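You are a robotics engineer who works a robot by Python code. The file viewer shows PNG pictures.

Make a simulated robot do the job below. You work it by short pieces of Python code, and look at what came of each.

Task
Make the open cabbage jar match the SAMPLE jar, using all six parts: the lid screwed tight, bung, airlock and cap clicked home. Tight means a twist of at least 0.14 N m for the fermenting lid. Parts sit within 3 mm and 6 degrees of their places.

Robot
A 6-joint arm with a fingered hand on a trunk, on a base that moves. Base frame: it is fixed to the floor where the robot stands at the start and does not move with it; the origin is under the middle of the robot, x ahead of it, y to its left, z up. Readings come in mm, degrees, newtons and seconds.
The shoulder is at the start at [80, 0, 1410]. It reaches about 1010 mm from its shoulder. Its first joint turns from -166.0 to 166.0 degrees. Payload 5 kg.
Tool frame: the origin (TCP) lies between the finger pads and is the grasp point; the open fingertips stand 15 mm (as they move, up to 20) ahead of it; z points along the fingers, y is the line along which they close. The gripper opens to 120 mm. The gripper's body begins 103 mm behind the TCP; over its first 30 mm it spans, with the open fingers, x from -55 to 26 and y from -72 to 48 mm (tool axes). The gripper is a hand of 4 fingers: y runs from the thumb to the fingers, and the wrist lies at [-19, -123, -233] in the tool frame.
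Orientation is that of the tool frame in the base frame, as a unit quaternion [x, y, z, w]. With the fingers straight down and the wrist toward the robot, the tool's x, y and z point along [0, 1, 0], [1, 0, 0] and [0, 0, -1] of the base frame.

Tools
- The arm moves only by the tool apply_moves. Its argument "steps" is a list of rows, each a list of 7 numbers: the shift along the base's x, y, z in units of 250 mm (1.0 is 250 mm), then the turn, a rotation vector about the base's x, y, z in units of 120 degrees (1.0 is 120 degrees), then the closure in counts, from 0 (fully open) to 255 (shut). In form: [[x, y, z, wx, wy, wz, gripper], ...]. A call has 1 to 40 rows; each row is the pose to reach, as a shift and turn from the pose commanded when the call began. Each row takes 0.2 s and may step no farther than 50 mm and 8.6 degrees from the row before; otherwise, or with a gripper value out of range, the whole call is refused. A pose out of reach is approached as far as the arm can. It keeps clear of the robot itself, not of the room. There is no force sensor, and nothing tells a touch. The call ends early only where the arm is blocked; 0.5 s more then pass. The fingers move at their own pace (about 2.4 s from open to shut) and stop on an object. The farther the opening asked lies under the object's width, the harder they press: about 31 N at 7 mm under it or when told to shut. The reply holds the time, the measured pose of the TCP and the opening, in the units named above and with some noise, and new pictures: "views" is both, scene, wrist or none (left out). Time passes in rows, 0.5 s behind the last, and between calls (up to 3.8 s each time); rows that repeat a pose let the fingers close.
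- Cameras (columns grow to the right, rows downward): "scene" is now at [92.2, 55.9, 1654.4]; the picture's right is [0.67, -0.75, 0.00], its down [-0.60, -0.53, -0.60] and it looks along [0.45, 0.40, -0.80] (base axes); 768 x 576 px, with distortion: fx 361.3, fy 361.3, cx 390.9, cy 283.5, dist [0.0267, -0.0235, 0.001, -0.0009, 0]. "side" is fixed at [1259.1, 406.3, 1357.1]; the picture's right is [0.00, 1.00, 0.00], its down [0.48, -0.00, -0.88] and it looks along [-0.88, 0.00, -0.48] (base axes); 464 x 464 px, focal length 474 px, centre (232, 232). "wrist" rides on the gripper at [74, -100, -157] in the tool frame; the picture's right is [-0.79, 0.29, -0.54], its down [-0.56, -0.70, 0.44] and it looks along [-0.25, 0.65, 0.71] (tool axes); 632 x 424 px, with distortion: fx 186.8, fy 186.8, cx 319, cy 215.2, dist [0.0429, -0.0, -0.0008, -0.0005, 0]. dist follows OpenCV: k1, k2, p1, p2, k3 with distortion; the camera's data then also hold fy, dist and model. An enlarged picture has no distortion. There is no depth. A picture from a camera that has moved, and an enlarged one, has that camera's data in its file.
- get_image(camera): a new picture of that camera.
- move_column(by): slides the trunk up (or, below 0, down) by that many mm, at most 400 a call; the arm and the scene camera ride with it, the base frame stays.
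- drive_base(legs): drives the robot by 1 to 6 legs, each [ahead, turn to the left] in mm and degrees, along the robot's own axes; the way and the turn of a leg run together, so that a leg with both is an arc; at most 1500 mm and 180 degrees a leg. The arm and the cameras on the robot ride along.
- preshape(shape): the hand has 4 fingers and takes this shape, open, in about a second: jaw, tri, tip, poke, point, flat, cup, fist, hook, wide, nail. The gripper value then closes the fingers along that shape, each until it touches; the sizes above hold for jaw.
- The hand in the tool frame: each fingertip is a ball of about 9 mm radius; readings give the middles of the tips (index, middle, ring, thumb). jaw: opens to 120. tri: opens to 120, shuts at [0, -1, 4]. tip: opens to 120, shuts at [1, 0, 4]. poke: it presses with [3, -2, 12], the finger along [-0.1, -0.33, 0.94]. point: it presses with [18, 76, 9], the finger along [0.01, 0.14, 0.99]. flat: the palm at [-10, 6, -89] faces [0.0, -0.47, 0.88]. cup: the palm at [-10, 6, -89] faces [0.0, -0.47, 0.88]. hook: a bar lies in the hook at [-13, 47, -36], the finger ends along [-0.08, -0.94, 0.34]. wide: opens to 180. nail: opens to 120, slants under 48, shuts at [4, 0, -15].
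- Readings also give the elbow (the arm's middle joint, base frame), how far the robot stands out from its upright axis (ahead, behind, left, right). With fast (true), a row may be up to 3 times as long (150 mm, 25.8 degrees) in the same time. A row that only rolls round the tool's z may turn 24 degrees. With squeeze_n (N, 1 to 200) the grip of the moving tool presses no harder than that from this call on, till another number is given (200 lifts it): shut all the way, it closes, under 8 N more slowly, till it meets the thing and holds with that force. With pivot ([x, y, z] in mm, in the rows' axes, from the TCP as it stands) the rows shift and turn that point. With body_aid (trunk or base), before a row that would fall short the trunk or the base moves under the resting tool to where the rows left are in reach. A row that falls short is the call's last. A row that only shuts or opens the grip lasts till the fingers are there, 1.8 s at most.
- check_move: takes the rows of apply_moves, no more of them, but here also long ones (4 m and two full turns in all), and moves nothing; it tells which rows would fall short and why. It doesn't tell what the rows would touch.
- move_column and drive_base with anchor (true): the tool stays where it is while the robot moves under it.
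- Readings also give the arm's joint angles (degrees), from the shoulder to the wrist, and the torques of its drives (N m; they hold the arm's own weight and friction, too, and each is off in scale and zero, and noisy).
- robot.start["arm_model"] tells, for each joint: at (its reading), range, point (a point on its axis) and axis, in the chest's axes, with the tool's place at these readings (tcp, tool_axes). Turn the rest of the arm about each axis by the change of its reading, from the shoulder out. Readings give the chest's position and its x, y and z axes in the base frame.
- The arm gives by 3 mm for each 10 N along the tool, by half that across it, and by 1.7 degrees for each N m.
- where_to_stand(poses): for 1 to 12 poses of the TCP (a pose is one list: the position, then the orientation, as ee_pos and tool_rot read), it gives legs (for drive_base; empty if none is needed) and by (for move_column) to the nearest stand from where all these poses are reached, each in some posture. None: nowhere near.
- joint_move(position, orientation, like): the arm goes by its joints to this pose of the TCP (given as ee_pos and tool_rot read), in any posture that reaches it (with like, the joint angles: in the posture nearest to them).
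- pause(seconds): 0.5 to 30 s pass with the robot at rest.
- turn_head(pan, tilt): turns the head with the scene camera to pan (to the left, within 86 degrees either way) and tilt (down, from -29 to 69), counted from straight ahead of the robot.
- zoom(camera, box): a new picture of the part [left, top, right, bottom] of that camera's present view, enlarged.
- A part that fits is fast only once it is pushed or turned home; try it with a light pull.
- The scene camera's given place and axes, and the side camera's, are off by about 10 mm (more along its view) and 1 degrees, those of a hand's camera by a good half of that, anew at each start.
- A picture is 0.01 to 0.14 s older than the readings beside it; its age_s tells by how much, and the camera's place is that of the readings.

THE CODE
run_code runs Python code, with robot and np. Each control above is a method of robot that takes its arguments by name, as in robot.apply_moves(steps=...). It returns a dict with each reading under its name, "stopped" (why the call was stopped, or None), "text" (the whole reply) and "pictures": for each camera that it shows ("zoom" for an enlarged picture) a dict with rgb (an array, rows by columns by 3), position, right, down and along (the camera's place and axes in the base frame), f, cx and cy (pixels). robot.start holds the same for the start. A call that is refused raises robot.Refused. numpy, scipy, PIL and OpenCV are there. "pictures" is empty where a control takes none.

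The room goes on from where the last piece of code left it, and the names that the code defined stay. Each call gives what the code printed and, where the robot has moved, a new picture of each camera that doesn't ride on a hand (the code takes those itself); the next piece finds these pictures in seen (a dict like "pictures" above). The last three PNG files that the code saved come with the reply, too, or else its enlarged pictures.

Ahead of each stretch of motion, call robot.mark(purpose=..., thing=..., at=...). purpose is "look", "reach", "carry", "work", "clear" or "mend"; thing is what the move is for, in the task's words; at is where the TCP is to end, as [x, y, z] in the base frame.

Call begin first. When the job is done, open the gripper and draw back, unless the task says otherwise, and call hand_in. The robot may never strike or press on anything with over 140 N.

Request:
begin()

```text
The code runs in /workdir/runs/start0.
t: 0.0
ee_pos: [129.0, 702.8, 1114.6]
tool_rot: [0.707, 0.707, 0.0, 0.0]
grip_width: 119.5
shape: jaw
fingertips: [[7.8, 68.0, 4.8], [-14.3, 68.8, 5.2], [-36.5, 68.8, -0.1], [0.1, -69.8, 2.3]]
joint angles: [-96.1, 58.2, 0.0, 58.5, -41.1, -114.6, 77.7]
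joint torques: [-1.36, 35.71, 2.13, 7.17, -1.66, 0.77, 0.15]
elbow: [43.5, 361.5, 1225.7]
trunk travel left (down, up): [-689.0, 151.0]
robot x, y, heading: [-1.1, 2.9, -0.1]
stands out: [296.0, 296.0, 794.0, 338.0]
chest position: [-1.0, -0.1, 1409.8]
chest axes: [[1.0, 0.0, 0.0], [0.0, 1.0, -0.0003], [0.0, 0.0003, 1.0]]
head pan, tilt: [41.7, 53.0]
at 0 s; pictures: scene, side
```

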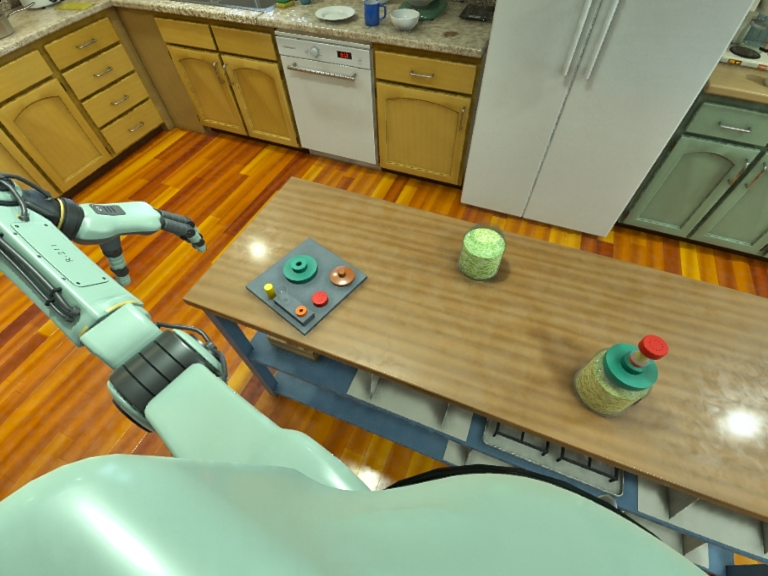

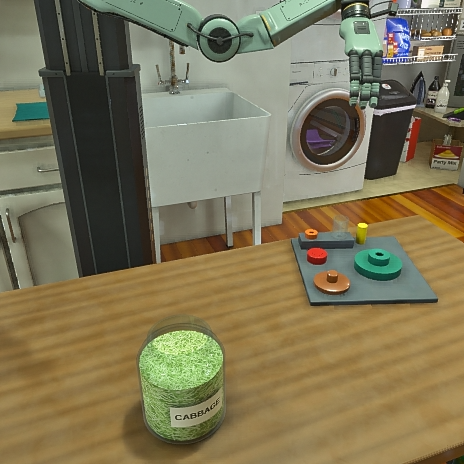

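```python
from PIL import Image
import cv2, json
print({k:(v if k!='pictures' else list(v)) for k,v in robot.start.items()})
def save(p,name):
    Image.fromarray(p['rgb']).save(name)
z1=robot.zoom(camera='scene',box=[240,230,375,335])['pictures']['zoom']; save(z1,'z1.png')
z2=robot.zoom(camera='scene',box=[555,320,690,425])['pictures']['zoom']; save(z2,'z2.png')
z3=robot.zoom(camera='side',box=[285,195,445,315])['pictures']['zoom']; save(z3,'z3.png')
for z in (z1,z2,z3): print({k:(v if k!='rgb' else v.shape) for k,v in z.items()})
```

```text
{'stopped': None, 'text': 't: 0.0\nee_pos: [129.0, 702.8, 1114.6]\ntool_rot: [0.707, 0.707, 0.0, 0.0]\ngrip_width: 119.5\nshape: jaw\nfingertips: [[7.8, 68.0, 4.8], [-14.3, 68.8, 5.2], [-36.5, 68.8, -0.1], [0.1, -69.8, 2.3]]\njoint angles: [-96.1, 58.2, 0.0, 58.5, -41.1, -114.6, 77.7]\njoint torques: [-1.36, 35.71, 2.13, 7.17, -1.66, 0.77, 0.15]\nelbow: [43.5, 361.5, 1225.7]\ntrunk travel left (down, up): [-689.0, 151.0]\nrobot x, y, heading: [-1.1, 2.9, -0.1]\nstands out: [296.0, 296.0, 794.0, 338.0]\nchest position: [-1.0, -0.1, 1409.8]\nchest axes: [[1.0, 0.0, 0.0], [0.0, 1.0, -0.0003], [0.0, 0.0003, 1.0]]\nhead pan, tilt: [41.7, 53.0]', 't': 0.0, 'ee_pos': [129.0, 702.8, 1114.6], 'tool_rot': [0.707, 0.707, 0.0, 0.0], 'grip_width': 119.5, 'shape': 'jaw', 'fingertips': [[7.8, 68.0, 4.8], [-14.3, 68.8, 5.2], [-36.5, 68.8, -0.1], [0.1, -69.8, 2.3]], 'joint angles': [-96.1, 58.2, 0.0, 58.5, -41.1, -114.6, 77.7], 'joint torques': [-1.36, 35.71, 2.13, 7.17, -1.66, 0.77, 0.15], 'elbow': [43.5, 361.5, 1225.7], 'trunk travel left (down, up)': [-689.0, 151.0], 'robot x, y, heading': [-1.1, 2.9, -0.1], 'stands out': [296.0, 296.0, 794.0, 338.0], 'chest position': [-1.0, -0.1, 1409.8], 'chest axes': [[1.0, 0.0, 0.0], [0.0, 1.0, -0.0003], [0.0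, 0.0003, 1.0]], 'head pan, tilt': [41.7, 53.0], 'pictures': ['scene', 'wrist', 'side'], 'arm_model': {'at': [-96.12, 58.2, 0.0, 58.47, -41.13, -114.56, 77.69], 'range': [[-164.0, 164.0], [-66.0, 124.0], [0.0, 0.0], [2.0, 147.0], [-164.0, 164.0], [-115.0, 115.0], [-172.0, 172.0]], 'point': [[80.0, -0.4, 105.1], [80.0, -0.4, 0.1], [68.9, 102.8, -64.3], [40.9, 364.0, -181.5], [28.7, 477.9, -167.2], [6.7, 683.2, -63.5], [48.8, 683.2, -119.4]], 'axis': [[0.0, 0.0003, -1.0], [0.9943, 0.1066, 0.0001], [0.0, 0.0, 0.0], [0.9943, 0.1066, 0.0001], [-0.0953, 0.8884, 0.449], [0.7803, -0.2134, 0.5878], [0.6018, 0.0003, -0.7987]], 'slides': [False, False, False, False, False, False, False], 'tcp': [129.6, 702.8, -296.5], 'tool_axes': [[0.0, 1.0, 0.0004], [1.0, 0.0, -0.0001], [-0.0001, 0.0004, -1.0]]}}
{'position': array([  92.2,   55.9, 1654.4]), 'right': array([ 6.652e-01, -7.467e-01,  2.000e-04]), 'down': array([-0.596 , -0.5311, -0.6022]), 'along': array([ 0.4498,  0.4005, -0.7983]), 'f': 1983.8, 'cx': 839.7, 'cy': 293.4, 'age_s': 0.031, 'rgb': (576, 768, 3)}
{'position': array([  92.2,   55.9, 1654.4]), 'right': array([ 6.652e-01, -7.467e-01,  2.000e-04]), 'down': array([-0.596 , -0.5311, -0.6022]), 'along': array([ 0.4498,  0.4005, -0.7983]), 'f': 1993.4, 'cx': -887.7, 'cy': -198.9, 'age_s': 0.031, 'rgb': (576, 768, 3)}
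{'position': array([1259.1,  406.3, 1357.1]), 'right': array([7.e-04, 1.e+00, 0.e+00]), 'down': array([ 4.755e-01, -4.000e-04, -8.797e-01]), 'along': array([-8.797e-01,  6.000e-04, -4.755e-01]), 'f': 1375.1, 'cx': -153.7, 'cy': 165.3, 'age_s': 0.042, 'rgb': (464, 464, 3)}
at 0 s; pictures: z1.png, z2.png, z3.png
```

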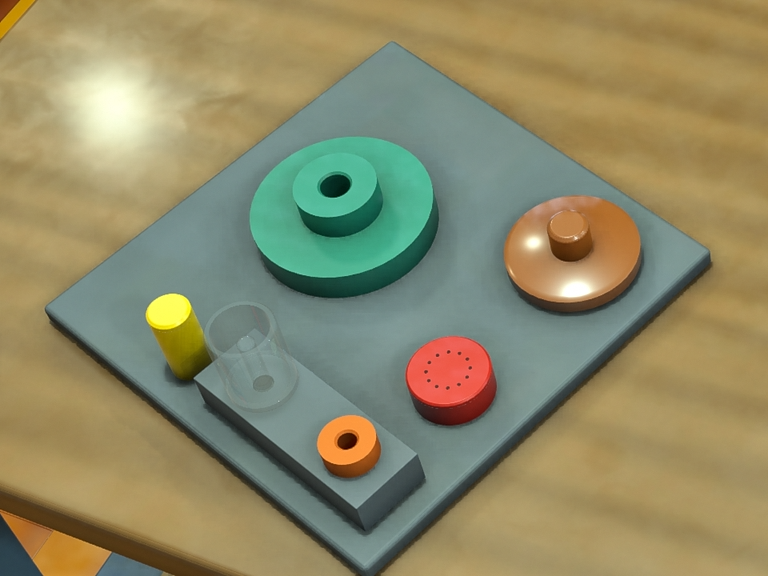

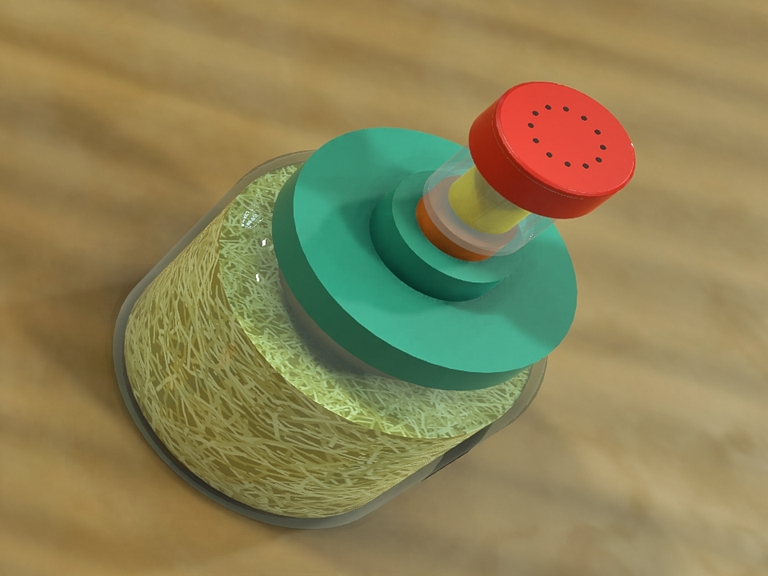

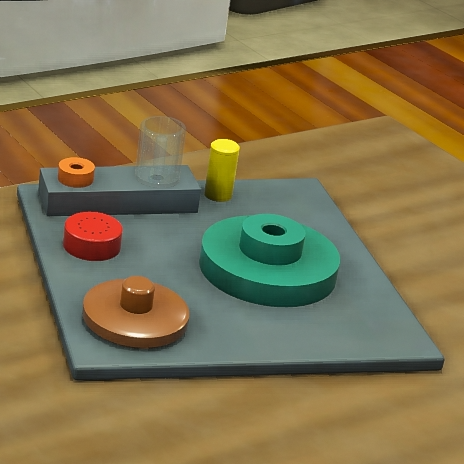

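```python
Z={}
def zoom(name,cam,box):
    z=robot.zoom(camera=cam,box=box)['pictures']['zoom']; Z[name]=z; save(z,name+'.png'); return z
zoom('jar_sc','scene',[435,215,530,290]); zoom('jar_si','side',[115,305,255,455]); zoom('rack_si','side',[290,205,375,275])
print(robot.start['pictures'].keys())
for k,p in robot.start['pictures'].items(): print(k,{a:(b if a!='rgb' else b.shape) for a,b in p.items()})
```

```text
dict_keys(['scene', 'wrist', 'side'])
scene {'position': array([  92.2,   55.9, 1654.4]), 'right': array([ 6.652e-01, -7.467e-01,  2.000e-04]), 'down': array([-0.596 , -0.5311, -0.6022]), 'along': array([ 0.4498,  0.4005, -0.7983]), 'f': 361.3, 'cx': 390.9, 'cy': 283.5, 'fy': 361.3, 'dist': array([ 0.0267, -0.0235,  0.001 , -0.0009,  0.    ]), 'model': 'radial', 'age_s': 0.031, 'rgb': (576, 768, 3)}
wrist {'position': array([  29.4,  777.4, 1270.6]), 'right': array([ 0.2885, -0.7893,  0.5421]), 'down': array([-0.7004, -0.56  , -0.4426]), 'along': array([ 0.653 , -0.252 , -0.7143]), 'f': 186.8, 'cx': 319.0, 'cy': 215.2, 'fy': 186.8, 'dist': array([ 0.0429, -0.    , -0.0008, -0.0005,  0.    ]), 'model': 'radial', 'age_s': 0.036, 'rgb': (424, 632, 3)}
side {'position': array([1259.1,  406.3, 1357.1]), 'right': array([7.e-04, 1.e+00, 0.e+00]), 'down': array([ 4.755e-01, -4.000e-04, -8.797e-01]), 'along': array([-8.797e-01,  6.000e-04, -4.755e-01]), 'f': 474.2, 'cx': 232.0, 'cy': 232.0, 'age_s': 0.042, 'rgb': (464, 464, 3)}
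at 0 s; pictures: jar_sc.png, jar_si.png, rack_si.png
```

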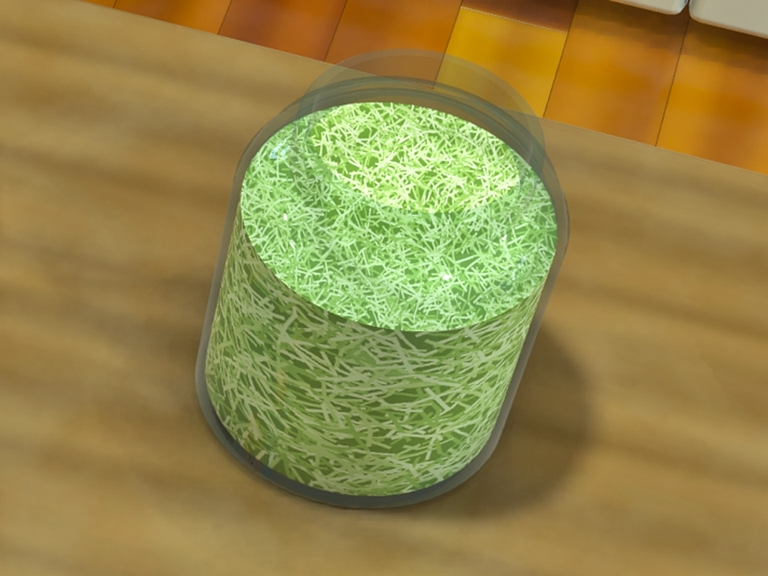

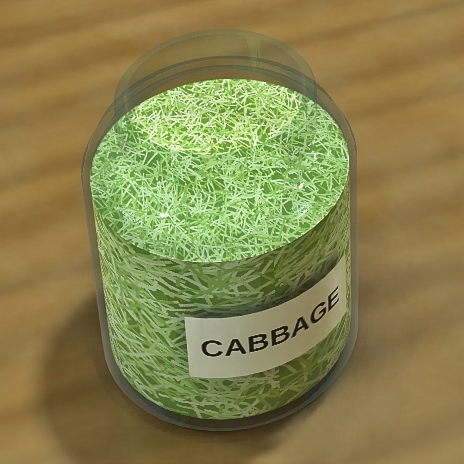

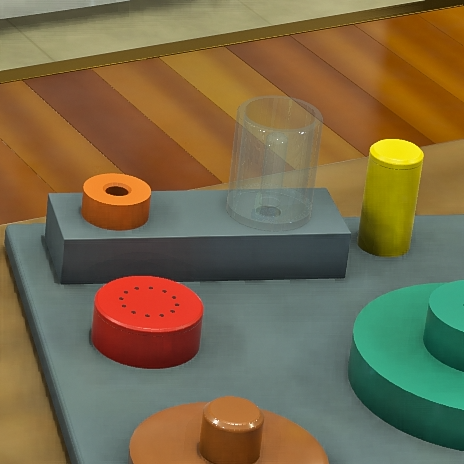

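```python
Z['z1']=z1;Z['z2']=z2;Z['z3']=z3
def ray(p,u,v):
    if 'dist' in p and p.get('dist') is not None:
        K=np.array([[p['f'],0,p['cx']],[0,p.get('fy',p['f']),p['cy']],[0,0,1]])
        x,y=cv2.undistortPoints(np.array([[[u,v]]],float),K,np.array(p['dist']))[0,0]
    else:
        x,y=(u-p['cx'])/p['f'],(v-p['cy'])/p['f']
    d=p['right']*x+p['down']*y+p['along']
    return np.array(p['position'],float),d/np.linalg.norm(d)
def proj(p,P):
    P=np.atleast_2d(P)-p['position']
    c=np.stack([P@p['right'],P@p['down'],P@p['along']],1)
    x,y=c[:,0]/c[:,2],c[:,1]/c[:,2]
    if p.get('dist') is not None:
        k1,k2,p1,p2,k3=p['dist']; r2=x*x+y*y; s=1+k1*r2+k2*r2*r2+k3*r2**3
        x,y=x*s+2*p1*x*y+p2*(r2+2*x*x), y*s+p1*(r2+2*y*y)+2*p2*x*y
    return np.stack([x*p['f']+p['cx'],y*p.get('fy',p['f'])+p['cy']],1)
def tri(*obs):
    A=np.zeros((3,3));b=np.zeros(3);R=[ray(*o) for o in obs]
    for o,d in R:
        M=np.eye(3)-np.outer(d,d);A+=M;b+=M@o
    P=np.linalg.solve(A,b)
    return P,[float(np.linalg.norm(np.cross(P-o,d))) for o,d in R]
def onz(p,u,v,z):
    o,d=ray(p,u,v); return o+d*(z-o[2])/d[2]
np.set_printoptions(precision=1,suppress=True)
pts={'lid':((335,185),(273,230)),'weight':((568,223),(138,282)),'cap':((449,370),(93,223)),'bung':((347,440),(76,165)),'bell':((169,310),(224,146)),'air':((240,328),(161,125)),
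'c++':((392,42),(444,359)),'c+-':((711,252),(74,370)),'c-+':((46,310),(318,179)),'c--':((369,573),(17,185))}
for k,(a,b) in pts.items():
    P,e=tri((z1,*a),(z3,*b)); print(k,P,np.round(e,1))
print('jar mouth',tri((Z['jar_sc'],421,128),(Z['jar_si'],215,88)))
print('cabbage top',tri((Z['jar_sc'],398,216),(Z['jar_si'],220,170)))
save(robot.start['pictures']['wrist'],'w.png')
zoom('smp2','scene',[610,325,680,395]);zoom('air_sc','scene',[255,275,320,325])
```

```text
lid [421.3 708.8 850.7] [1.9 1.9]
weight [486.4 599.9 848.9] [2.7 2.7]
cap [387.3 585.7 835.3] [3.7 3.7]
bung [322.2 582.2 849. ] [3.2 3.2]
bell [309.9 699.7 859.8] [1.9 1.9]
air [319.6 646.3 883.1] [1.7 1.7]
c++ [528.1 796.6 816.5] [1.7 1.7]
c+- [539.8 551.  815.8] [3.6 3.6]
c-+ [279.7 788.5 812.6] [3.5 3.5]
c-- [290.3 540.6 812.7] [4.8 4.8]
jar mouth (array([790.8, 334.2, 955.7]), [5.749996104812044, 5.749996104812007])
cabbage top (array([791.1, 333.6, 911. ]), [6.150363188035009, 6.150363188035125])
at 0 s; pictures: w.png, smp2.png, air_sc.png
```

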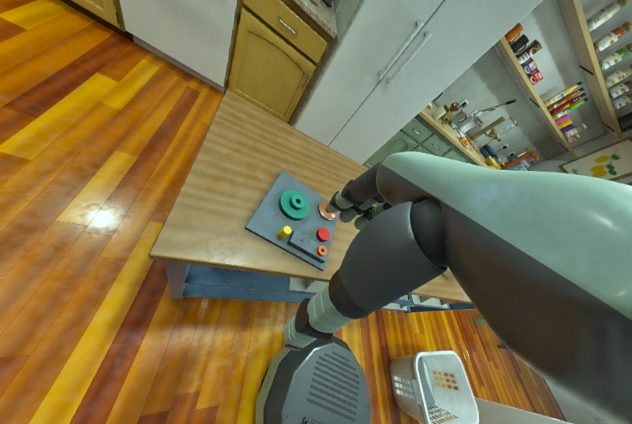

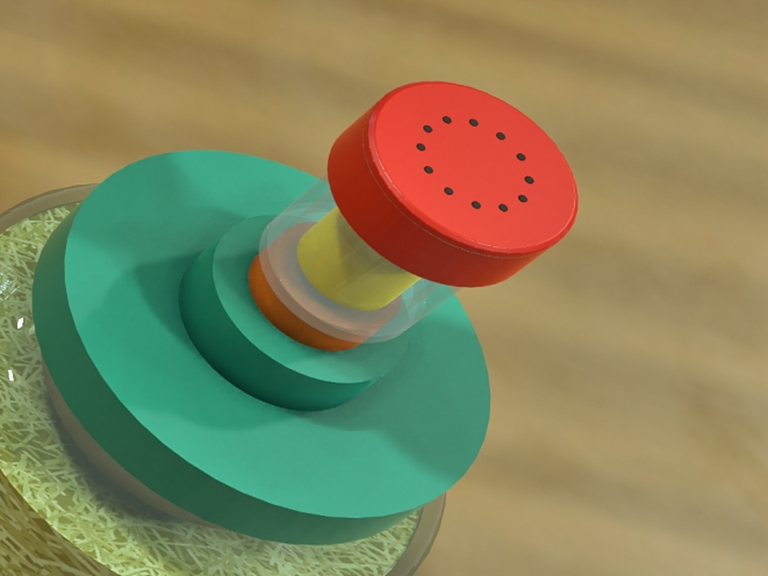

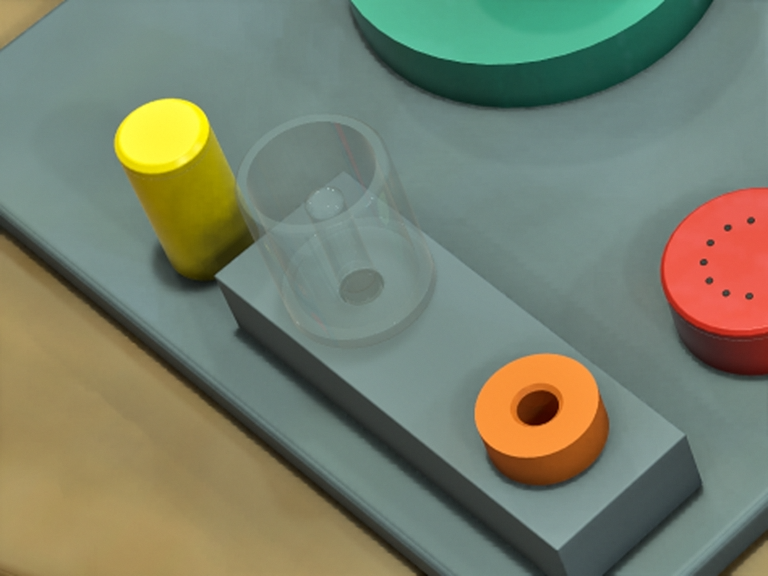

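```python
zoom('hand_si','side',[310,0,420,115]);zoom('hand_sc','scene',[70,185,220,300]);zoom('tray_w','wrist',[235,165,355,275])
for i in range(4):
    r=robot.get_image(camera='wrist'); p=r['pictures']['wrist']; print(p['position'],np.round(p['along'],4).tolist(),[k for k in r if k not in('pictures',)])
print(r['text'])
for (u,v) in [(185,300),(293,178),(500,424),(760,517),(760,262)]: print(onz(robot.start['pictures']['scene'],u,v,806))
```

```text
[  29.4  777.4 1270.6] [0.653, -0.252, -0.7143] ['stopped', 'text', 'taken']
[  29.4  777.4 1270.6] [0.653, -0.252, -0.7143] ['stopped', 'text', 'taken']
[  29.4  777.4 1270.6] [0.653, -0.252, -0.7143] ['stopped', 'text', 'taken']
[  29.4  777.4 1270.6] [0.653, -0.252, -0.7143] ['stopped', 'text', 'taken']
taken
[140.3 876.9 806. ]
[ 696.5 1086.2  806. ]
[437.3  31.8 806. ]
[ 626.2 -457.3  806. ]
[1391.  -312.5  806. ]
at 0 s; pictures: hand_si.png, hand_sc.png, tray_w.png
```

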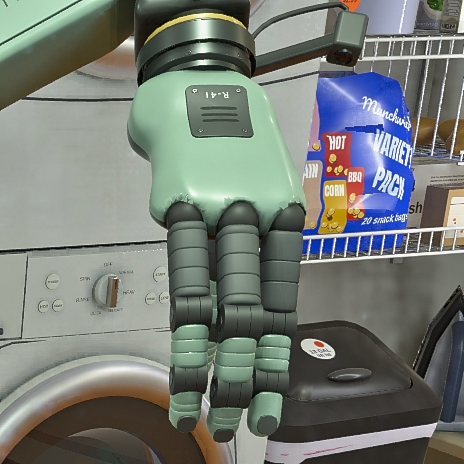

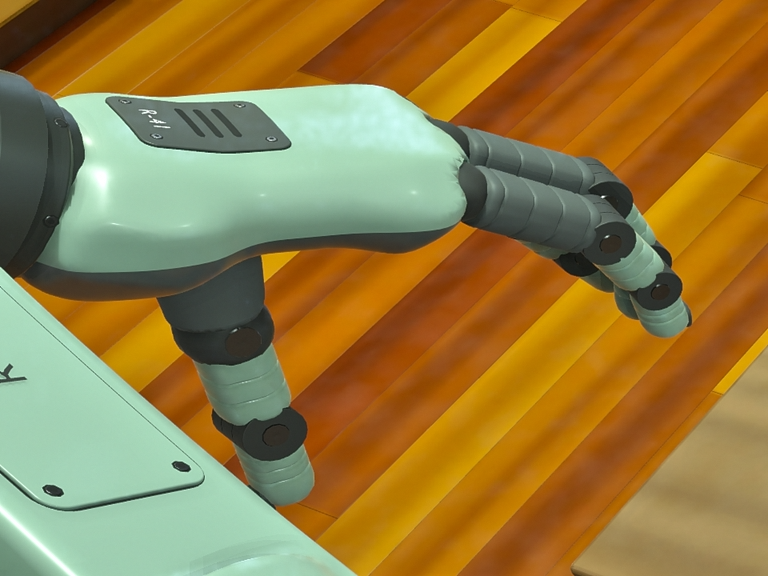

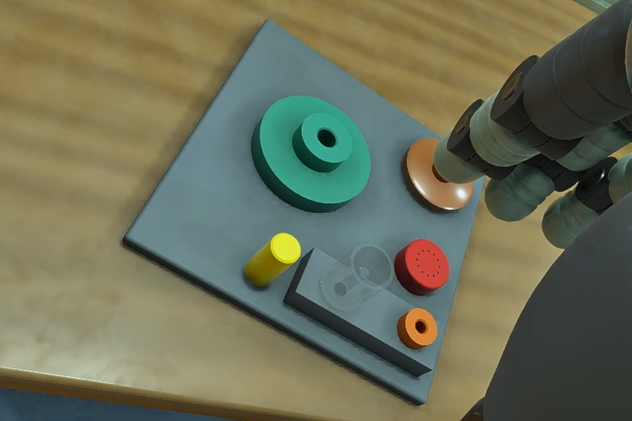

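```python
from scipy.spatial.transform import Rotation as Rot
from scipy.optimize import least_squares
AM=robot.start['arm_model']
def fk(q,chest=np.array([-1,-0.1,1409.8])):
    R=np.eye(3);t=np.zeros(3);pts=[]
    for i in range(7):
        a=np.array(AM['axis'][i]);p=np.array(AM['point'][i])
        pts.append(R@p+t+chest)
        if np.linalg.norm(a)<.5: continue
        Ri=Rot.from_rotvec(a/np.linalg.norm(a)*np.radians(q[i]-AM['at'][i])).as_matrix()
        t=R@(p-Ri@p)+t;R=R@Ri
    return R@np.array(AM['tcp'])+t+chest,R@np.array(AM['tool_axes']).T,pts
R0=np.array([[0,1,0],[1,0,0],[0,0,-1.]]).T
def Ryaw(d): return Rot.from_euler('z',d,degrees=True).as_matrix()@R0
J=[0,1,3,4,5,6]
lo=np.array([AM['range'][i][0] for i in J]);hi=np.array([AM['range'][i][1] for i in J])
def ik(P,R,q0,chest=np.array([-1,-0.1,1409.8])):
    def f(x):
        q=np.zeros(7);q[J]=x;p,r,_=fk(q,chest)
        return np.r_[p-P,200*Rot.from_matrix(r@R.T).as_rotvec()]
    s=least_squares(f,np.clip(np.array(q0)[J],lo+.01,hi-.01),bounds=(lo,hi))
    q=np.zeros(7);q[J]=s.x
    return q,np.linalg.norm(s.fun)
q0=np.array(robot.start['joint angles'])
for dz in (0,-100,100):
  ch=np.array([-1,-0.1,1409.8+dz]);print('dz',dz)
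  qs,e=ik(np.array([791,334,975]),Ryaw(20),q0,ch)
  for sg in (1,-1):
    q=qs
    for y in range(20,20+sg*150,sg*15):
        q,e=ik(np.array([791,334,975]),Ryaw(y),q,ch); print(y,q,round(e,1))
        if e>3: break
```

```text
dz 0
20 [-24.4  46.9   0.   57.6  -2.9 -67.6   4.6] 0.0
35 [-21.7  48.4   0.   54.7   8.6 -67.1 -14.1] 0.0
50 [-19.4  52.1   0.   47.3  19.4 -67.6 -32.9] 0.0
65 [-17.6  59.4   0.   32.4  28.6 -67.6 -52.8] 0.0
80 [-16.6  69.    0.   11.9  35.8 -64.7 -74. ] 10.4
20 [-24.4  46.9   0.   57.6  -2.9 -67.6   4.6] 0.0
5 [-27.2  47.4   0.   56.7 -14.  -69.8  23. ] 0.0
-10 [-29.8  49.9   0.   51.7 -23.8 -73.   41. ] 0.0
-25 [-31.9  55.    0.   41.5 -31.3 -76.3  58.9] 0.0
-40 [-33.3  69.    0.   11.9 -37.1 -72.6  82.1] 0.8
-55 [-33.9  69.2   0.   11.9 -37.3 -77.9  95.1] 19.6
dz -100
20 [-24.4  51.5   0.   65.8  -2.7 -80.4   4. ] 0.0
35 [-21.7  52.8   0.   63.2   8.1 -79.8 -12.1] 0.0
50 [-19.4  55.8   0.   56.9  18.1 -80.2 -28.5] 0.0
65 [-17.6  60.9   0.   46.   26.7 -81.  -45.5] 0.0
80 [-16.5  71.5   0.   23.4  33.3 -78.5 -65.5] 0.0
95 [-16.2  76.9   0.   11.9  36.4 -78.5 -82.3] 17.1
20 [-24.4  51.5   0.   65.8  -2.7 -80.4   4. ] 0.0
5 [-27.2  51.9   0.   64.9 -13.3 -82.1  19.9] 0.0
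-10 [-29.8  54.    0.   60.6 -22.8 -85.   35.7] 0.0
-25 [-31.9  57.9   0.   52.4 -30.3 -88.2  51.8] 0.0
-40 [-33.4  64.7   0.   38.  -35.2 -90.4  69.2] 0.0
-55 [-34.1  76.8   0.   11.9 -36.9 -86.8  90.3] 7.0
dz 100
20 [-24.4  47.1   0.   40.4  -3.4 -50.7   5.7] 0.0
35 [-21.7  49.5   0.   35.8  10.5 -49.5 -17.6] 0.0
50 [-19.4  58.5   0.   17.1  25.4 -45.6 -43.7] 0.0
65 [-17.9  61.    0.   11.9  34.5 -48.2 -64.3] 14.8
20 [-24.4  47.1   0.   40.4  -3.4 -50.7   5.7] 0.0
5 [-27.2  47.8   0.   39.  -16.5 -53.1  28.2] 0.0
-10 [-29.8  52.2   0.   30.4 -27.8 -55.8  50.1] 0.0
-25 [-31.7  60.9   0.   11.9 -37.2 -55.3  73.5] 6.5
at 0 s; pictures: none, as the robot has not moved
```

```python
from scipy.ndimage import map_coordinates, gaussian_filter
import copy
for k in Z: Z[k]['grp']={'z1':'scene','z2':'scene','z3':'side','jar_sc':'scene','jar_si':'side','rack_si':'side','smp2':'scene','air_sc':'scene','hand_si':'side','hand_sc':'scene','tray_w':'wrist'}[k]
CAL={g:np.zeros(6) for g in('scene','side','wrist')}
def cor(p,c=None):
    c=CAL[p['grp']] if c is None else c
    M=np.stack([p['right'],p['down'],p['along']],1); U,_,Vt=np.linalg.svd(M); M=U@Vt
    M2=M@Rot.from_rotvec(np.radians(c[3:6])).as_matrix()
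    q=dict(p);q['position']=p['position']+M@c[:3];q['right'],q['down'],q['along']=M2.T
    return q
def zoom(name,cam,box,sv=True):
    z=robot.zoom(camera=cam,box=[float(b) for b in box])['pictures']['zoom']; z['grp']=cam; Z[name]=z
    if sv: save(z,name+'.png')
    return z
RAW={k:dict(v,grp=k) for k,v in robot.start['pictures'].items()}
def zat(name,cam,P,half,sv=True):
    p=robot.get_image(camera=cam)['pictures'][cam];p['grp']=cam;RAW[cam]=p
    u,v=proj(cor(p),np.array(P,float))[0];H,W=p['rgb'].shape[:2]
    hw=half;hh=half*H/W
    u=np.clip(u,hw,W-hw);v=np.clip(v,hh,H-hh)
    return zoom(name,cam,[u-hw,v-hh,u+hw,v+hh],sv)
zat('lid_si','side',[421,709,835],38);zat('wt_si','side',[486,600,835],38);zat('mouth_si','side',[791,334,940],50)
```

```text
at 0 s; pictures: lid_si.png, wt_si.png, mouth_si.png
```

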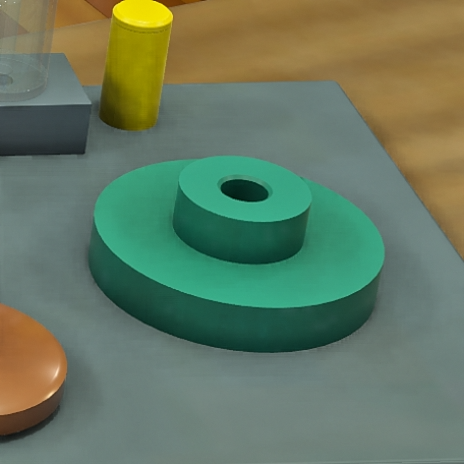

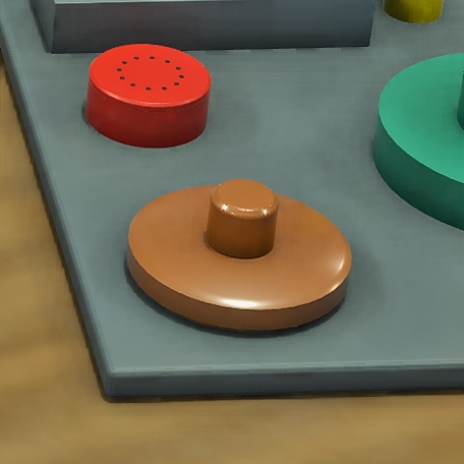

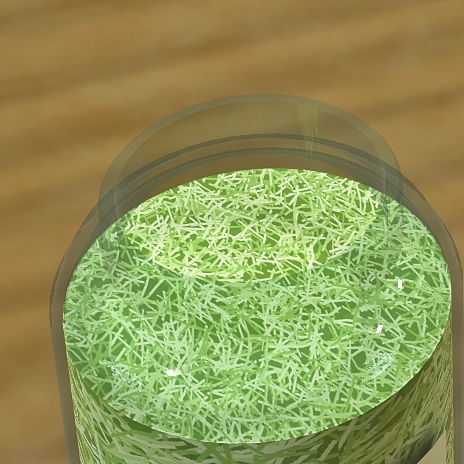

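```python
def rays(p,uv):
    uv=np.atleast_2d(np.array(uv,float))
    if p.get('dist') is not None:
        K=np.array([[p['f'],0,p['cx']],[0,p.get('fy',p['f']),p['cy']],[0,0,1]])
        xy=cv2.undistortPoints(uv[:,None,:],K,np.array(p['dist']))[:,0]
    else: xy=(uv-[p['cx'],p['cy']])/p['f']
    d=xy[:,:1]*p['right']+xy[:,1:]*p['down']+p['along']
    return d/np.linalg.norm(d,axis=1,keepdims=True)
def circ_res(p,uv,c,r,ax=np.array([0,0,1.])):
    d=rays(p,uv);o=p['position'];s=((c-o)@ax)/(d@ax);P=o+d*s[:,None];w=P-c;rho=np.linalg.norm(w,axis=1);n=w/rho[:,None]
    k=1/np.sqrt(1+(np.sum(n*d,1)/(d@ax))**2)
    return (rho-r)*k
def pt_res(p,uv,P):
    d=rays(p,uv)[0];e=np.cross(d,P-p['position']);return e
V={}
def setv(**k): V.update({a:float(b) for a,b in k.items()})
setv(lid_x=421,lid_y=709,wt_x=486,wt_y=600,cap_x=387,cap_y=586,bung_x=322,bung_y=582,bell_x=310,bell_y=700,air_x=320,air_y=646,jar_x=791,jar_y=334,
 tray_z=815,boss_z=851,boss_r=22,lidt_z=833,lid_r=47,hole_r=8,knob_z=849,knob_r=10,wtt_z=826,wt_r=34,cap_z=835,cap_r=21,bung_z=849,bung_r=13.5,bungh_r=5,blk_z=836,bell_z=860,bell_r=10.5,air_z=883,air_r=17.5,mouth_z=956,mouth_r=40,cab_z=911,cab_r=52,
 cpp_x=528,cpp_y=797,cpm_x=540,cpm_y=551,cmp_x=280,cmp_y=788,cmm_x=290,cmm_y=541,caph_r=11)
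C={'boss':('lid','boss_z','boss_r'),'bossb':('lid','lidt_z','boss_r'),'lidt':('lid','lidt_z','lid_r'),'lidb':('lid','tray_z','lid_r'),'hole':('lid','boss_z','hole_r'),
'bung':('bung','bung_z','bung_r'),'bungb':('bung','blk_z','bung_r'),'cap':('cap','cap_z','cap_r'),'capb':('cap','tray_z','cap_r'),'bell':('bell','bell_z','bell_r'),'bellb':('bell','tray_z','bell_r'),
'air':('air','air_z','air_r'),'airb':('air','blk_z','air_r'),'knob':('wt','knob_z','knob_r'),'wtt':('wt','wtt_z','wt_r'),'mouth':('jar','mouth_z','mouth_r'),'cab':('jar','cab_z','cab_r')}
def cget(n,V=V):
    a,z,r=C[n];return np.array([V[a+'_x'],V[a+'_y'],V[z]]),V[r]
PO=[] # pic, xyname, zname, uv
for nm,zn,a,b,c in [('lid','boss_z',(335,185),(273,230),(326,137)),('cap','cap_z',(449,370),(93,223),(427,262)),('bung','bung_z',(347,440),(76,165),(421,327)),('bell','bell_z',(169,310),(224,146),(286,248)),('air','air_z',(240,328),(161,125),(372,267)),('wt','knob_z',(568,223),(138,282),None),
 ('cpp','tray_z',(392,42),(444,359),(267,18)),('cpm','tray_z',(711,252),(74,370),None),('cmp','tray_z',(46,310),(318,179),(123,239)),('cmm','tray_z',(369,573),(17,185),(425,403))]:
    PO+=[('z1',nm,zn,a,1.),('z3',nm,zn,b,1.)]
    if c: PO.append(('tray_w',nm,zn,c,1.))
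PO+=[('jar_sc','jar','cab_z',(398,216),2.),('jar_si','jar','cab_z',(220,170),2.)]
CO=[] # pic, circle, uv
PICD={} # per-picture pose slack for wrist
def BA(extra=None,verbose=True):
    names=set()
    for o in PO: names|={o[1]+'_x',o[1]+'_y',o[2]}
    for o in CO: a,z,r=C[o[1]];names|={a+'_x',a+'_y',z,r}
    if extra: names|=set(extra.names)
    names=sorted(names);G=list(CAL)
    sig={'scene':[8,8,12,1,1,1],'side':[8,8,12,1,1,1],'wrist':[4,4,6,.5,.5,.5]}
    x0=np.r_[np.concatenate([CAL[g] for g in G]),[V[n] for n in names]]
    def f(x,rep=False):
        cal={g:x[6*i:6*i+6] for i,g in enumerate(G)};v=dict(V);v.update(zip(names,x[6*len(G):]));cache={}
        def P(n):
            if n not in cache: cache[n]=cor(Z[n],cal[Z[n]['grp']])
            return cache[n]
        r=[cal[g]/sig[g] for g in G]
        for pn,a,z,uv,s in PO:
            e=pt_res(P(pn),uv,np.array([v[a+'_x'],v[a+'_y'],v[z]]));r.append(e/s)
            if rep and np.linalg.norm(e)>1.0: print('  pt',pn,a,np.round(np.linalg.norm(e),2))
        for pn,cn,uv in CO:
            e=circ_res(P(pn),uv,*cget(cn,v));r.append(e/0.3*np.sqrt(min(1,6/len(e))))
            if rep and np.sqrt(np.mean(e**2))>.35: print('  circ',pn,cn,len(e),np.round(np.sqrt(np.mean(e**2)),2))
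        if extra: r.append(extra(P,v))
        r.append((x[6*len(G):]-x0[6*len(G):])/100)
        return np.concatenate(r)
    s=least_squares(f,x0,loss='soft_l1',f_scale=1.5)
    for i,g in enumerate(G): CAL[g]=s.x[6*i:6*i+6]
    V.update(zip(names,map(float,s.x[6*len(G):])))
    if verbose:
        f(s.x,True);print({g:np.round(CAL[g],2).tolist() for g in G});print({n:round(V[n],1) for n in names})
    return s
s=BA()
def cpts(c,r,th,ax=None):
    if ax is None: return c+r*np.stack([np.cos(th),np.sin(th),0*th],1)
    e1=np.array([1,0,0.])-ax*ax[0];e1/=np.linalg.norm(e1);e2=np.cross(ax,e1)
    return c+r*(np.cos(th)[:,None]*e1+np.sin(th)[:,None]*e2)
def edges(p,c,r,arc=(-180,180),w=5,n=48,thr=3,ax=None):
    az=np.arctan2(*(p['position']-c)[1::-1]);th=az+np.radians(np.linspace(arc[0],arc[1],n,endpoint=False))
    a=proj(p,cpts(c,r,th,ax));b=proj(p,cpts(c,r,th+.01,ax));t=b-a;t/=np.linalg.norm(t,axis=1,keepdims=True);nn=np.stack([t[:,1],-t[:,0]],1)
    im=gaussian_filter(p['rgb'].astype(float),(.8,.8,0));ss=np.arange(-w,w+.01,.25);out=[];H,W=im.shape[:2]
    for i in range(n):
        if not(w+3<a[i,0]<W-w-3 and w+3<a[i,1]<H-w-3): continue
        pr=0
        for k in(-2,-1,0,1,2):
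            q=a[i]+ss[:,None]*nn[i]+k*t[i];pr=pr+np.stack([map_coordinates(im[...,ch],[q[:,1],q[:,0]],order=1) for ch in range(3)],1)/5
        g=np.linalg.norm(np.gradient(gaussian_filter(pr,(2,0)),axis=0),axis=1)*4;j=np.argmax(g)
        if 1<j<len(ss)-2 and g[j]>thr: out.append(a[i]+ss[j]*nn[i])
    return np.array(out).reshape(-1,2)
def draw(pn,circs,out,pts=(),sc=1):
    p=cor(Z[pn]) if isinstance(pn,str) else pn
    im=np.ascontiguousarray(cv2.resize(p['rgb'],None,fx=sc,fy=sc,interpolation=cv2.INTER_CUBIC))
    for c in circs:
        if isinstance(c,str): c=cget(c)
        q=proj(p,cpts(np.array(c[0],float),c[1],np.linspace(0,2*np.pi,60),c[2] if len(c)>2 else None))
        for u,v in q: cv2.circle(im,(int(round((u+.5)*sc-.5)),int(round((v+.5)*sc-.5))),1,(255,0,255),-1)
    for u,v in pts: cv2.circle(im,(int(round((u+.5)*sc-.5)),int(round((v+.5)*sc-.5))),1,(0,0,255),-1)
    Image.fromarray(im).save(out)
draw('z1',list(C),'a.png');draw('z3',list(C),'b.png',sc=2);draw('jar_sc',['mouth','cab'],'c.png')
```

```text
pt z1 air 1.1
  pt z1 cmp 1.12
{'scene': [-1.14, 4.77, -1.34, -0.26, -0.66, 0.06], 'side': [1.6, -4.57, -4.81, 0.13, -0.57, -0.12], 'wrist': [-0.04, -0.65, 2.97, -0.59, -0.13, -0.08]}
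{'air_x': 302.7, 'air_y': 643.1, 'air_z': 884.6, 'bell_x': 292.9, 'bell_y': 696.8, 'bell_z': 861.3, 'boss_z': 850.6, 'bung_x': 305.7, 'bung_y': 578.5, 'bung_z': 850.7, 'cab_z': 905.4, 'cap_x': 370.7, 'cap_y': 583.6, 'cap_z': 835.3, 'cmm_x': 274.3, 'cmm_y': 537.0, 'cmp_x': 261.6, 'cmp_y': 786.3, 'cpm_x': 523.2, 'cpm_y': 550.0, 'cpp_x': 510.8, 'cpp_y': 798.1, 'jar_x': 776.8, 'jar_y': 332.5, 'knob_z': 847.7, 'lid_x': 404.2, 'lid_y': 707.6, 'tray_z': 813.8, 'wt_x': 469.4, 'wt_y': 598.7}
at 0 s; pictures: a.png, b.png, c.png
```

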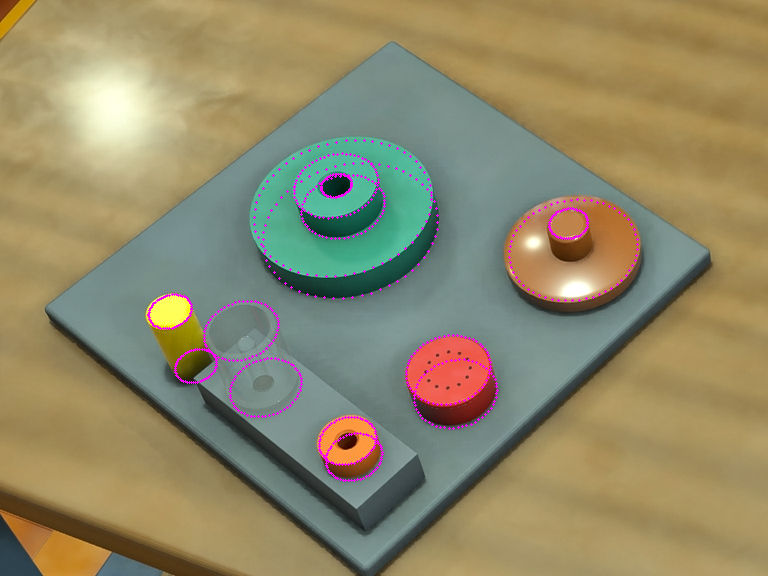

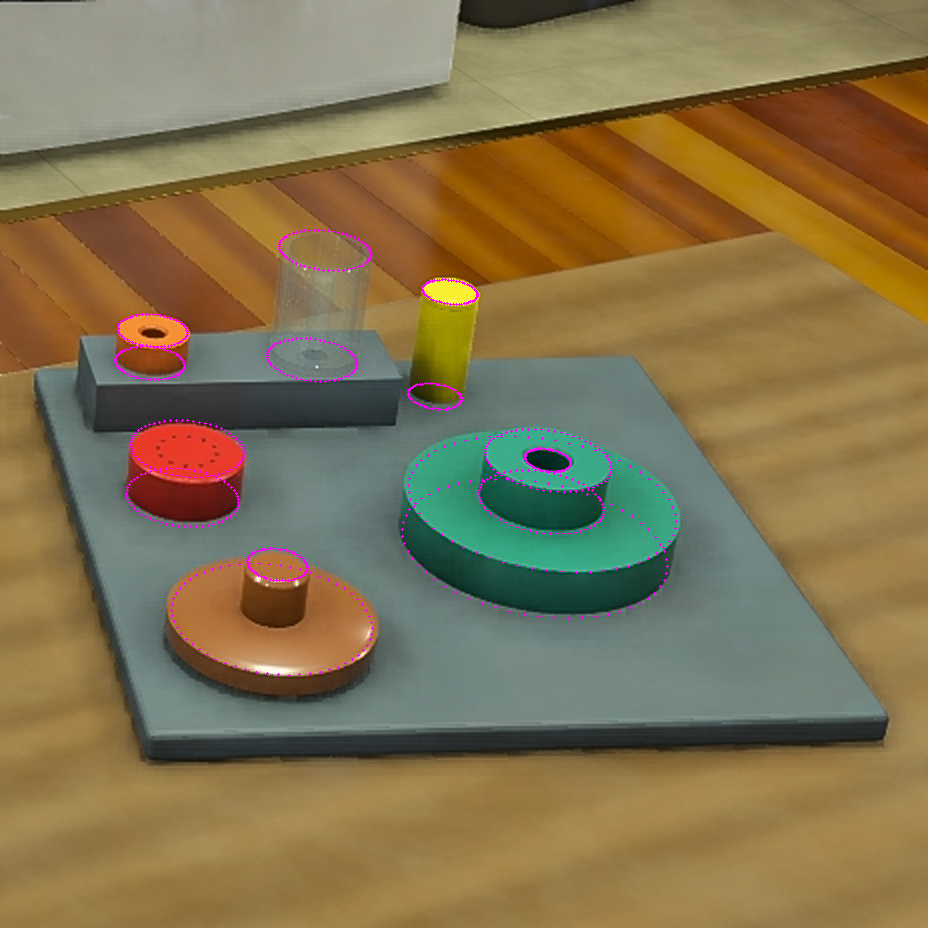

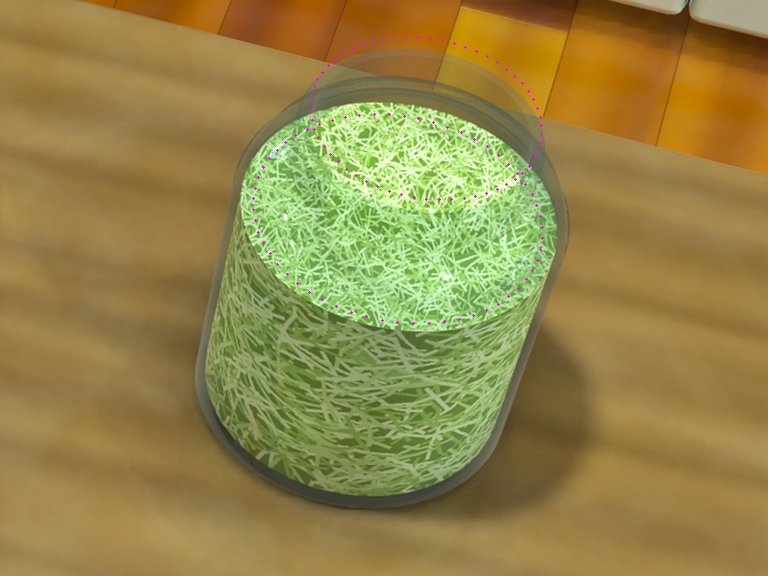

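```python
setv(cab_r=56.5,mouth_z=950,mouth_r=42,wt_r=35.5,mouthi_r=39,wtb_z=815.5,knobb_z=830)
C.update({'mouthi':('jar','mouth_z','mouthi_r'),'wtb':('wt','wtb_z','wt_r'),'knobb':('wt','knobb_z','knob_r')})
ARC={'boss':(-180,180),'bossb':(-70,70),'lidt':(-115,115),'lidb':(-65,65),'bung':(-180,180),'bungb':(-65,65),'capb':(-65,65),'bellb':(-60,60),'air':(-180,180),'cab':(-180,180),'mouth':(110,250),'wtb':(-60,60),'knobb':(-65,65),'cap':(100,260),'bell':(100,260),'wtt':(100,260)}
def addedges(pn,cs,w=4,arc=None):
    global CO
    for cn in cs:
        CO=[o for o in CO if not(o[0]==pn and o[1]==cn)]
        e=edges(cor(Z[pn]),*cget(cn),arc=arc or ARC[cn],w=w,n=36)
        if len(e)>5: CO.append((pn,cn,e))
def showedges(pn,out,sc=1):
    draw(pn,[o[1] for o in CO if o[0]==pn],out,np.concatenate([o[2] for o in CO if o[0]==pn]),sc)
PO=[o for o in PO if o[1] in('cpp','cpm','cmp','cmm','wt')]
PO=[(a,b,'corn_z' if b!='wt' else c,d,e*1.5) for a,b,c,d,e in PO];setv(corn_z=814)
for it in range(2):
    w=(6,3)[it]
    addedges('z1',['boss','bossb','lidt','lidb','bung','bungb','capb','air','cap','bell','wtb','knobb'],w)
    addedges('lid_si',['boss','bossb','lidt','lidb'],w+2);addedges('rack_si',['bung','bungb','capb','air','cap','bell','bellb'],w+1);addedges('wt_si',['wtb','knobb'],w+2)
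    addedges('tray_w',['boss','lidt','lidb','bung','cap','bell','air','capb'],3)
    addedges('jar_sc',['cab','mouth'],w+2);addedges('mouth_si',['cab','mouth'],w+3)
    s=BA(verbose=it==1)
showedges('z1','a.png');showedges('mouth_si','b.png',2);showedges('jar_sc','c.png')
```

```text
pt z1 cmp 1.49
  pt tray_w cmp 1.06
  pt z1 cmm 1.08
  pt z3 cmm 1.15
  circ z1 bungb 36 0.63
  circ z1 air 33 0.63
  circ rack_si air 36 0.83
  circ tray_w air 36 0.67
  circ jar_sc cab 36 0.35
  circ mouth_si cab 36 0.48
{'scene': [-1.48, 1.76, 6.59, -0.39, -0.87, 0.09], 'side': [1.32, -11.38, 6.34, 0.01, -0.44, -0.13], 'wrist': [0.69, -0.6, 4.33, -0.59, -0.13, -0.1]}
{'air_r': 15.9, 'air_x': 300.8, 'air_y': 642.8, 'air_z': 888.4, 'bell_r': 10.5, 'bell_x': 291.0, 'bell_y': 696.8, 'bell_z': 865.6, 'blk_z': 842.6, 'boss_r': 21.8, 'boss_z': 855.5, 'bung_r': 13.9, 'bung_x': 304.3, 'bung_y': 579.5, 'bung_z': 854.6, 'cab_r': 55.9, 'cab_z': 911.8, 'cap_r': 21.1, 'cap_x': 368.6, 'cap_y': 584.2, 'cap_z': 838.1, 'cmm_x': 273.1, 'cmm_y': 538.1, 'cmp_x': 260.3, 'cmp_y': 785.0, 'corn_z': 818.2, 'cpm_x': 518.8, 'cpm_y': 550.5, 'cpp_x': 506.5, 'cpp_y': 796.5, 'jar_x': 767.8, 'jar_y': 334.9, 'knob_r': 11.4, 'knob_z': 852.3, 'knobb_z': 834.3, 'lid_r': 48.0, 'lid_x': 401.2, 'lid_y': 706.8, 'lidt_z': 838.6, 'mouth_r': 42.5, 'mouth_z': 952.0, 'tray_z': 820.8, 'wt_r': 36.5, 'wt_x': 466.0, 'wt_y': 598.6, 'wtb_z': 821.4}
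at 0 s; pictures: a.png, b.png, c.png
```

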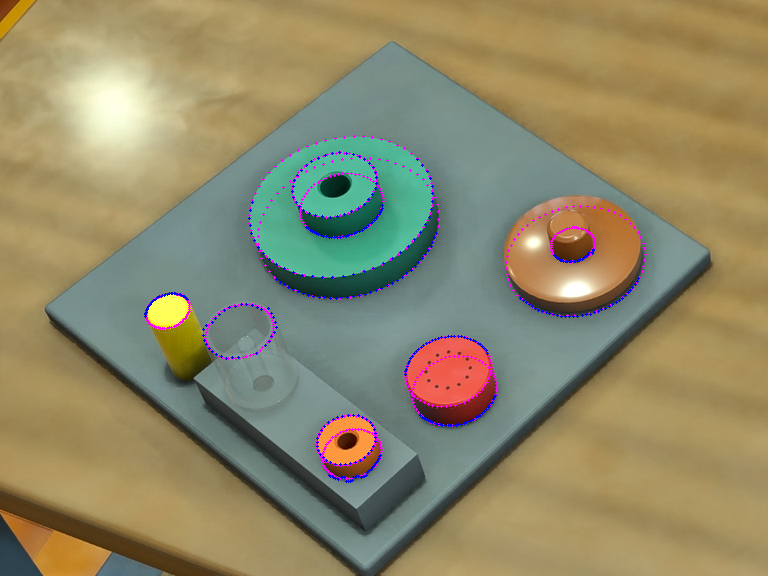

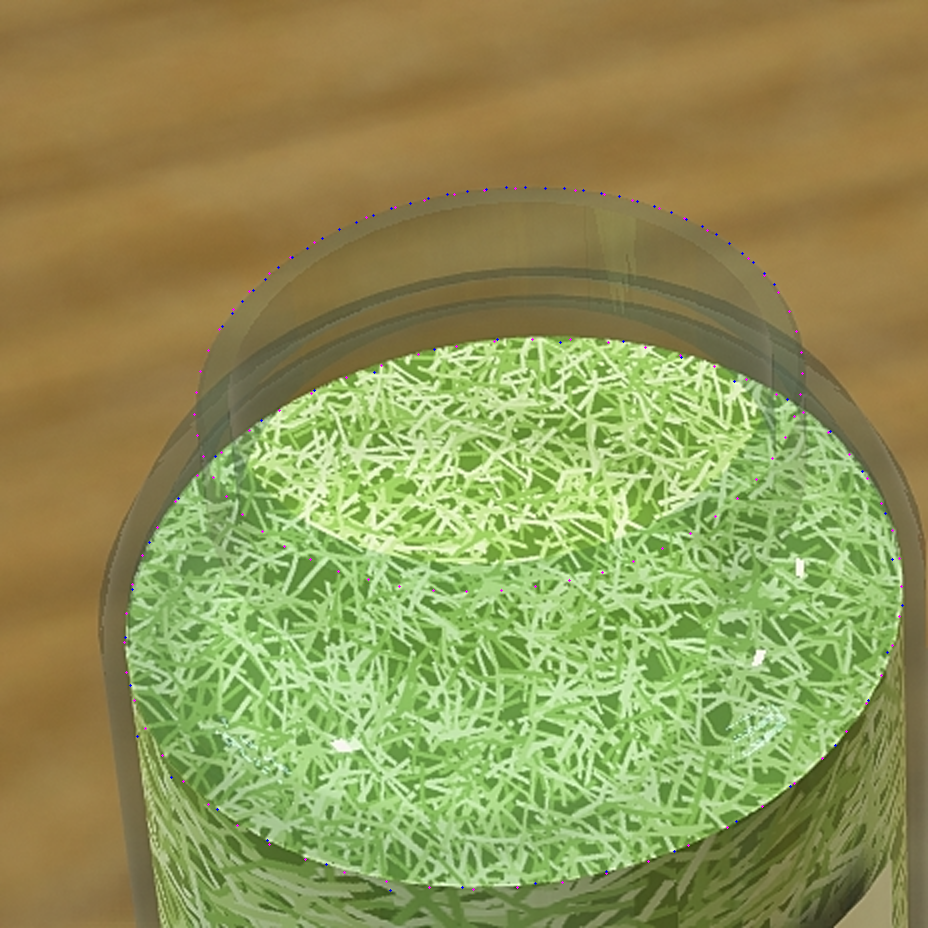

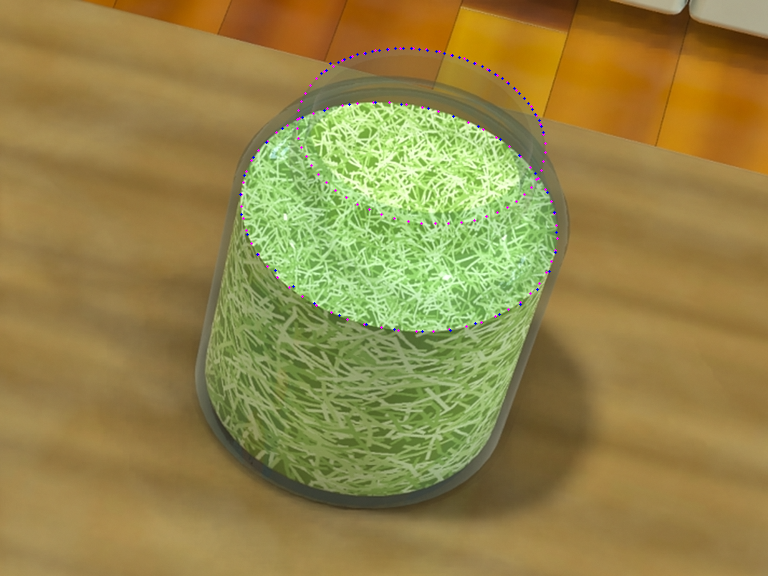

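```python
ST={'P':np.array([129.2,703.0,1113.8]),'R':R0.copy(),'g':0.0}
LOG=[]
def G(w): return float(np.clip(255*(1-w/120),0,255))
def mkrows(path):
    return [[*((P-ST['P'])/250),*(np.degrees(Rot.from_matrix(R@ST['R'].T).as_rotvec())/120),int(round(g))] for P,R,g in path]
def show(r):
    Rm=Rot.from_quat(r['tool_rot']).as_matrix()
    print('t',r['t'],'stop',r['stopped'],'pos',r['ee_pos'],'err',np.round(np.array(r['ee_pos'])-ST['P'],1).tolist(),'rerr',np.round(np.degrees(Rot.from_matrix(Rm@ST['R'].T).as_rotvec()),2).tolist(),'w',r['grip_width'])
    print('  tips',r['fingertips'],'q',r['joint angles'],'tq',r['joint torques'])
def run(path,quiet=False,**k):
    rows=[[float(x) for x in row[:6]]+[row[6]] for row in mkrows(path)]
    r=robot.apply_moves(steps=rows,**k)
    ST['P'],ST['R'],ST['g']=np.array(path[-1][0],float),path[-1][1],path[-1][2]
    ST['r']=r;LOG.append((ST['P'].copy(),ST['R'].copy(),r))
    if not quiet: show(r)
    if r['stopped']: print(r['text'])
    return r
def plan(P=None,R=None,g=None,via=(),step=40,astep=7.5,nmin=1,ease=True):
    from scipy.interpolate import BSpline
    P=ST['P'] if P is None else np.array(P,float);R=ST['R'] if R is None else R;g=ST['g'] if g is None else g
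    cp=np.array([ST['P'],*via,P],float);k=min(len(cp)-1,2)
    kn=np.r_[[0]*k,np.linspace(0,1,len(cp)-k+1),[1]*k];cv=BSpline(kn,cp,k)(np.linspace(0,1,400))
    L=np.r_[0,np.cumsum(np.linalg.norm(np.diff(cv,axis=0),axis=1))]+np.linspace(0,1e-9,400)
    rv=Rot.from_matrix(R@ST['R'].T).as_rotvec();ang=np.degrees(np.linalg.norm(rv))
    need=max(L[-1]/step,ang/astep);n=max(nmin,1)
    while True:
        v=np.minimum(1,np.minimum(np.arange(1,n+1),np.arange(n,0,-1))/2.5) if ease else np.ones(n)
        if v.sum()/v.max()>=need: break
        n+=1
    s=np.cumsum(v)/v.sum()
    return [(np.array([np.interp(a*L[-1],L,cv[:,i]) for i in range(3)]),Rot.from_rotvec(rv*a).as_matrix()@ST['R'],ST['g']+(g-ST['g'])*(j+1)/n) for j,a in enumerate(s)]
def chk(path):
    r=robot.check_move(steps=[[float(x) for x in row[:6]]+[row[6]] for row in mkrows(path)]);print(r['text'])
pa=plan([400,625,985],Ryaw(12),G(60))
chk(pa)
robot.mark(purpose='reach',thing='weight',at=[466,599,850])
r=robot.preshape(shape='tri');print(r['fingertips'])
r=run(pa)
zat('w1','wrist',[400,660,835],85);zat('h1_si','side',[400,625,1010],45);zat('h1_sc','scene',[400,625,1010],64)
```

```text
every row is in reach
fingertips at the last pose, as now bent (base frame): [[465.0, 647.0, 981.0], [471.0, 626.0, 980.0], [475.0, 604.0, 985.0], [333.0, 611.0, 983.0]]
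[[11.0, 68.3, 3.7], [-11.0, 69.0, 4.9], [-34.1, -8.2, -63.4], [0.1, -70.2, 2.0]]
t 3.4 stop None pos [400.8, 624.7, 982.7] err [0.8, -0.3, -2.3] rerr [-0.18, 0.14, 0.34] w 78.6
  tips [[11.8, 67.7, 4.8], [-12.3, 39.0, 4.9], [-32.4, -7.4, -64.8], [-0.3, -43.3, 4.3]] q [-70.4, 39.1, 0.0, 74.0, -30.6, -91.4, 51.4] tq [-1.84, 31.02, 2.17, 8.29, -1.39, 1.32, 0.15]
at 4 s; pictures: scene, side, w1.png, h1_si.png, h1_sc.png
```

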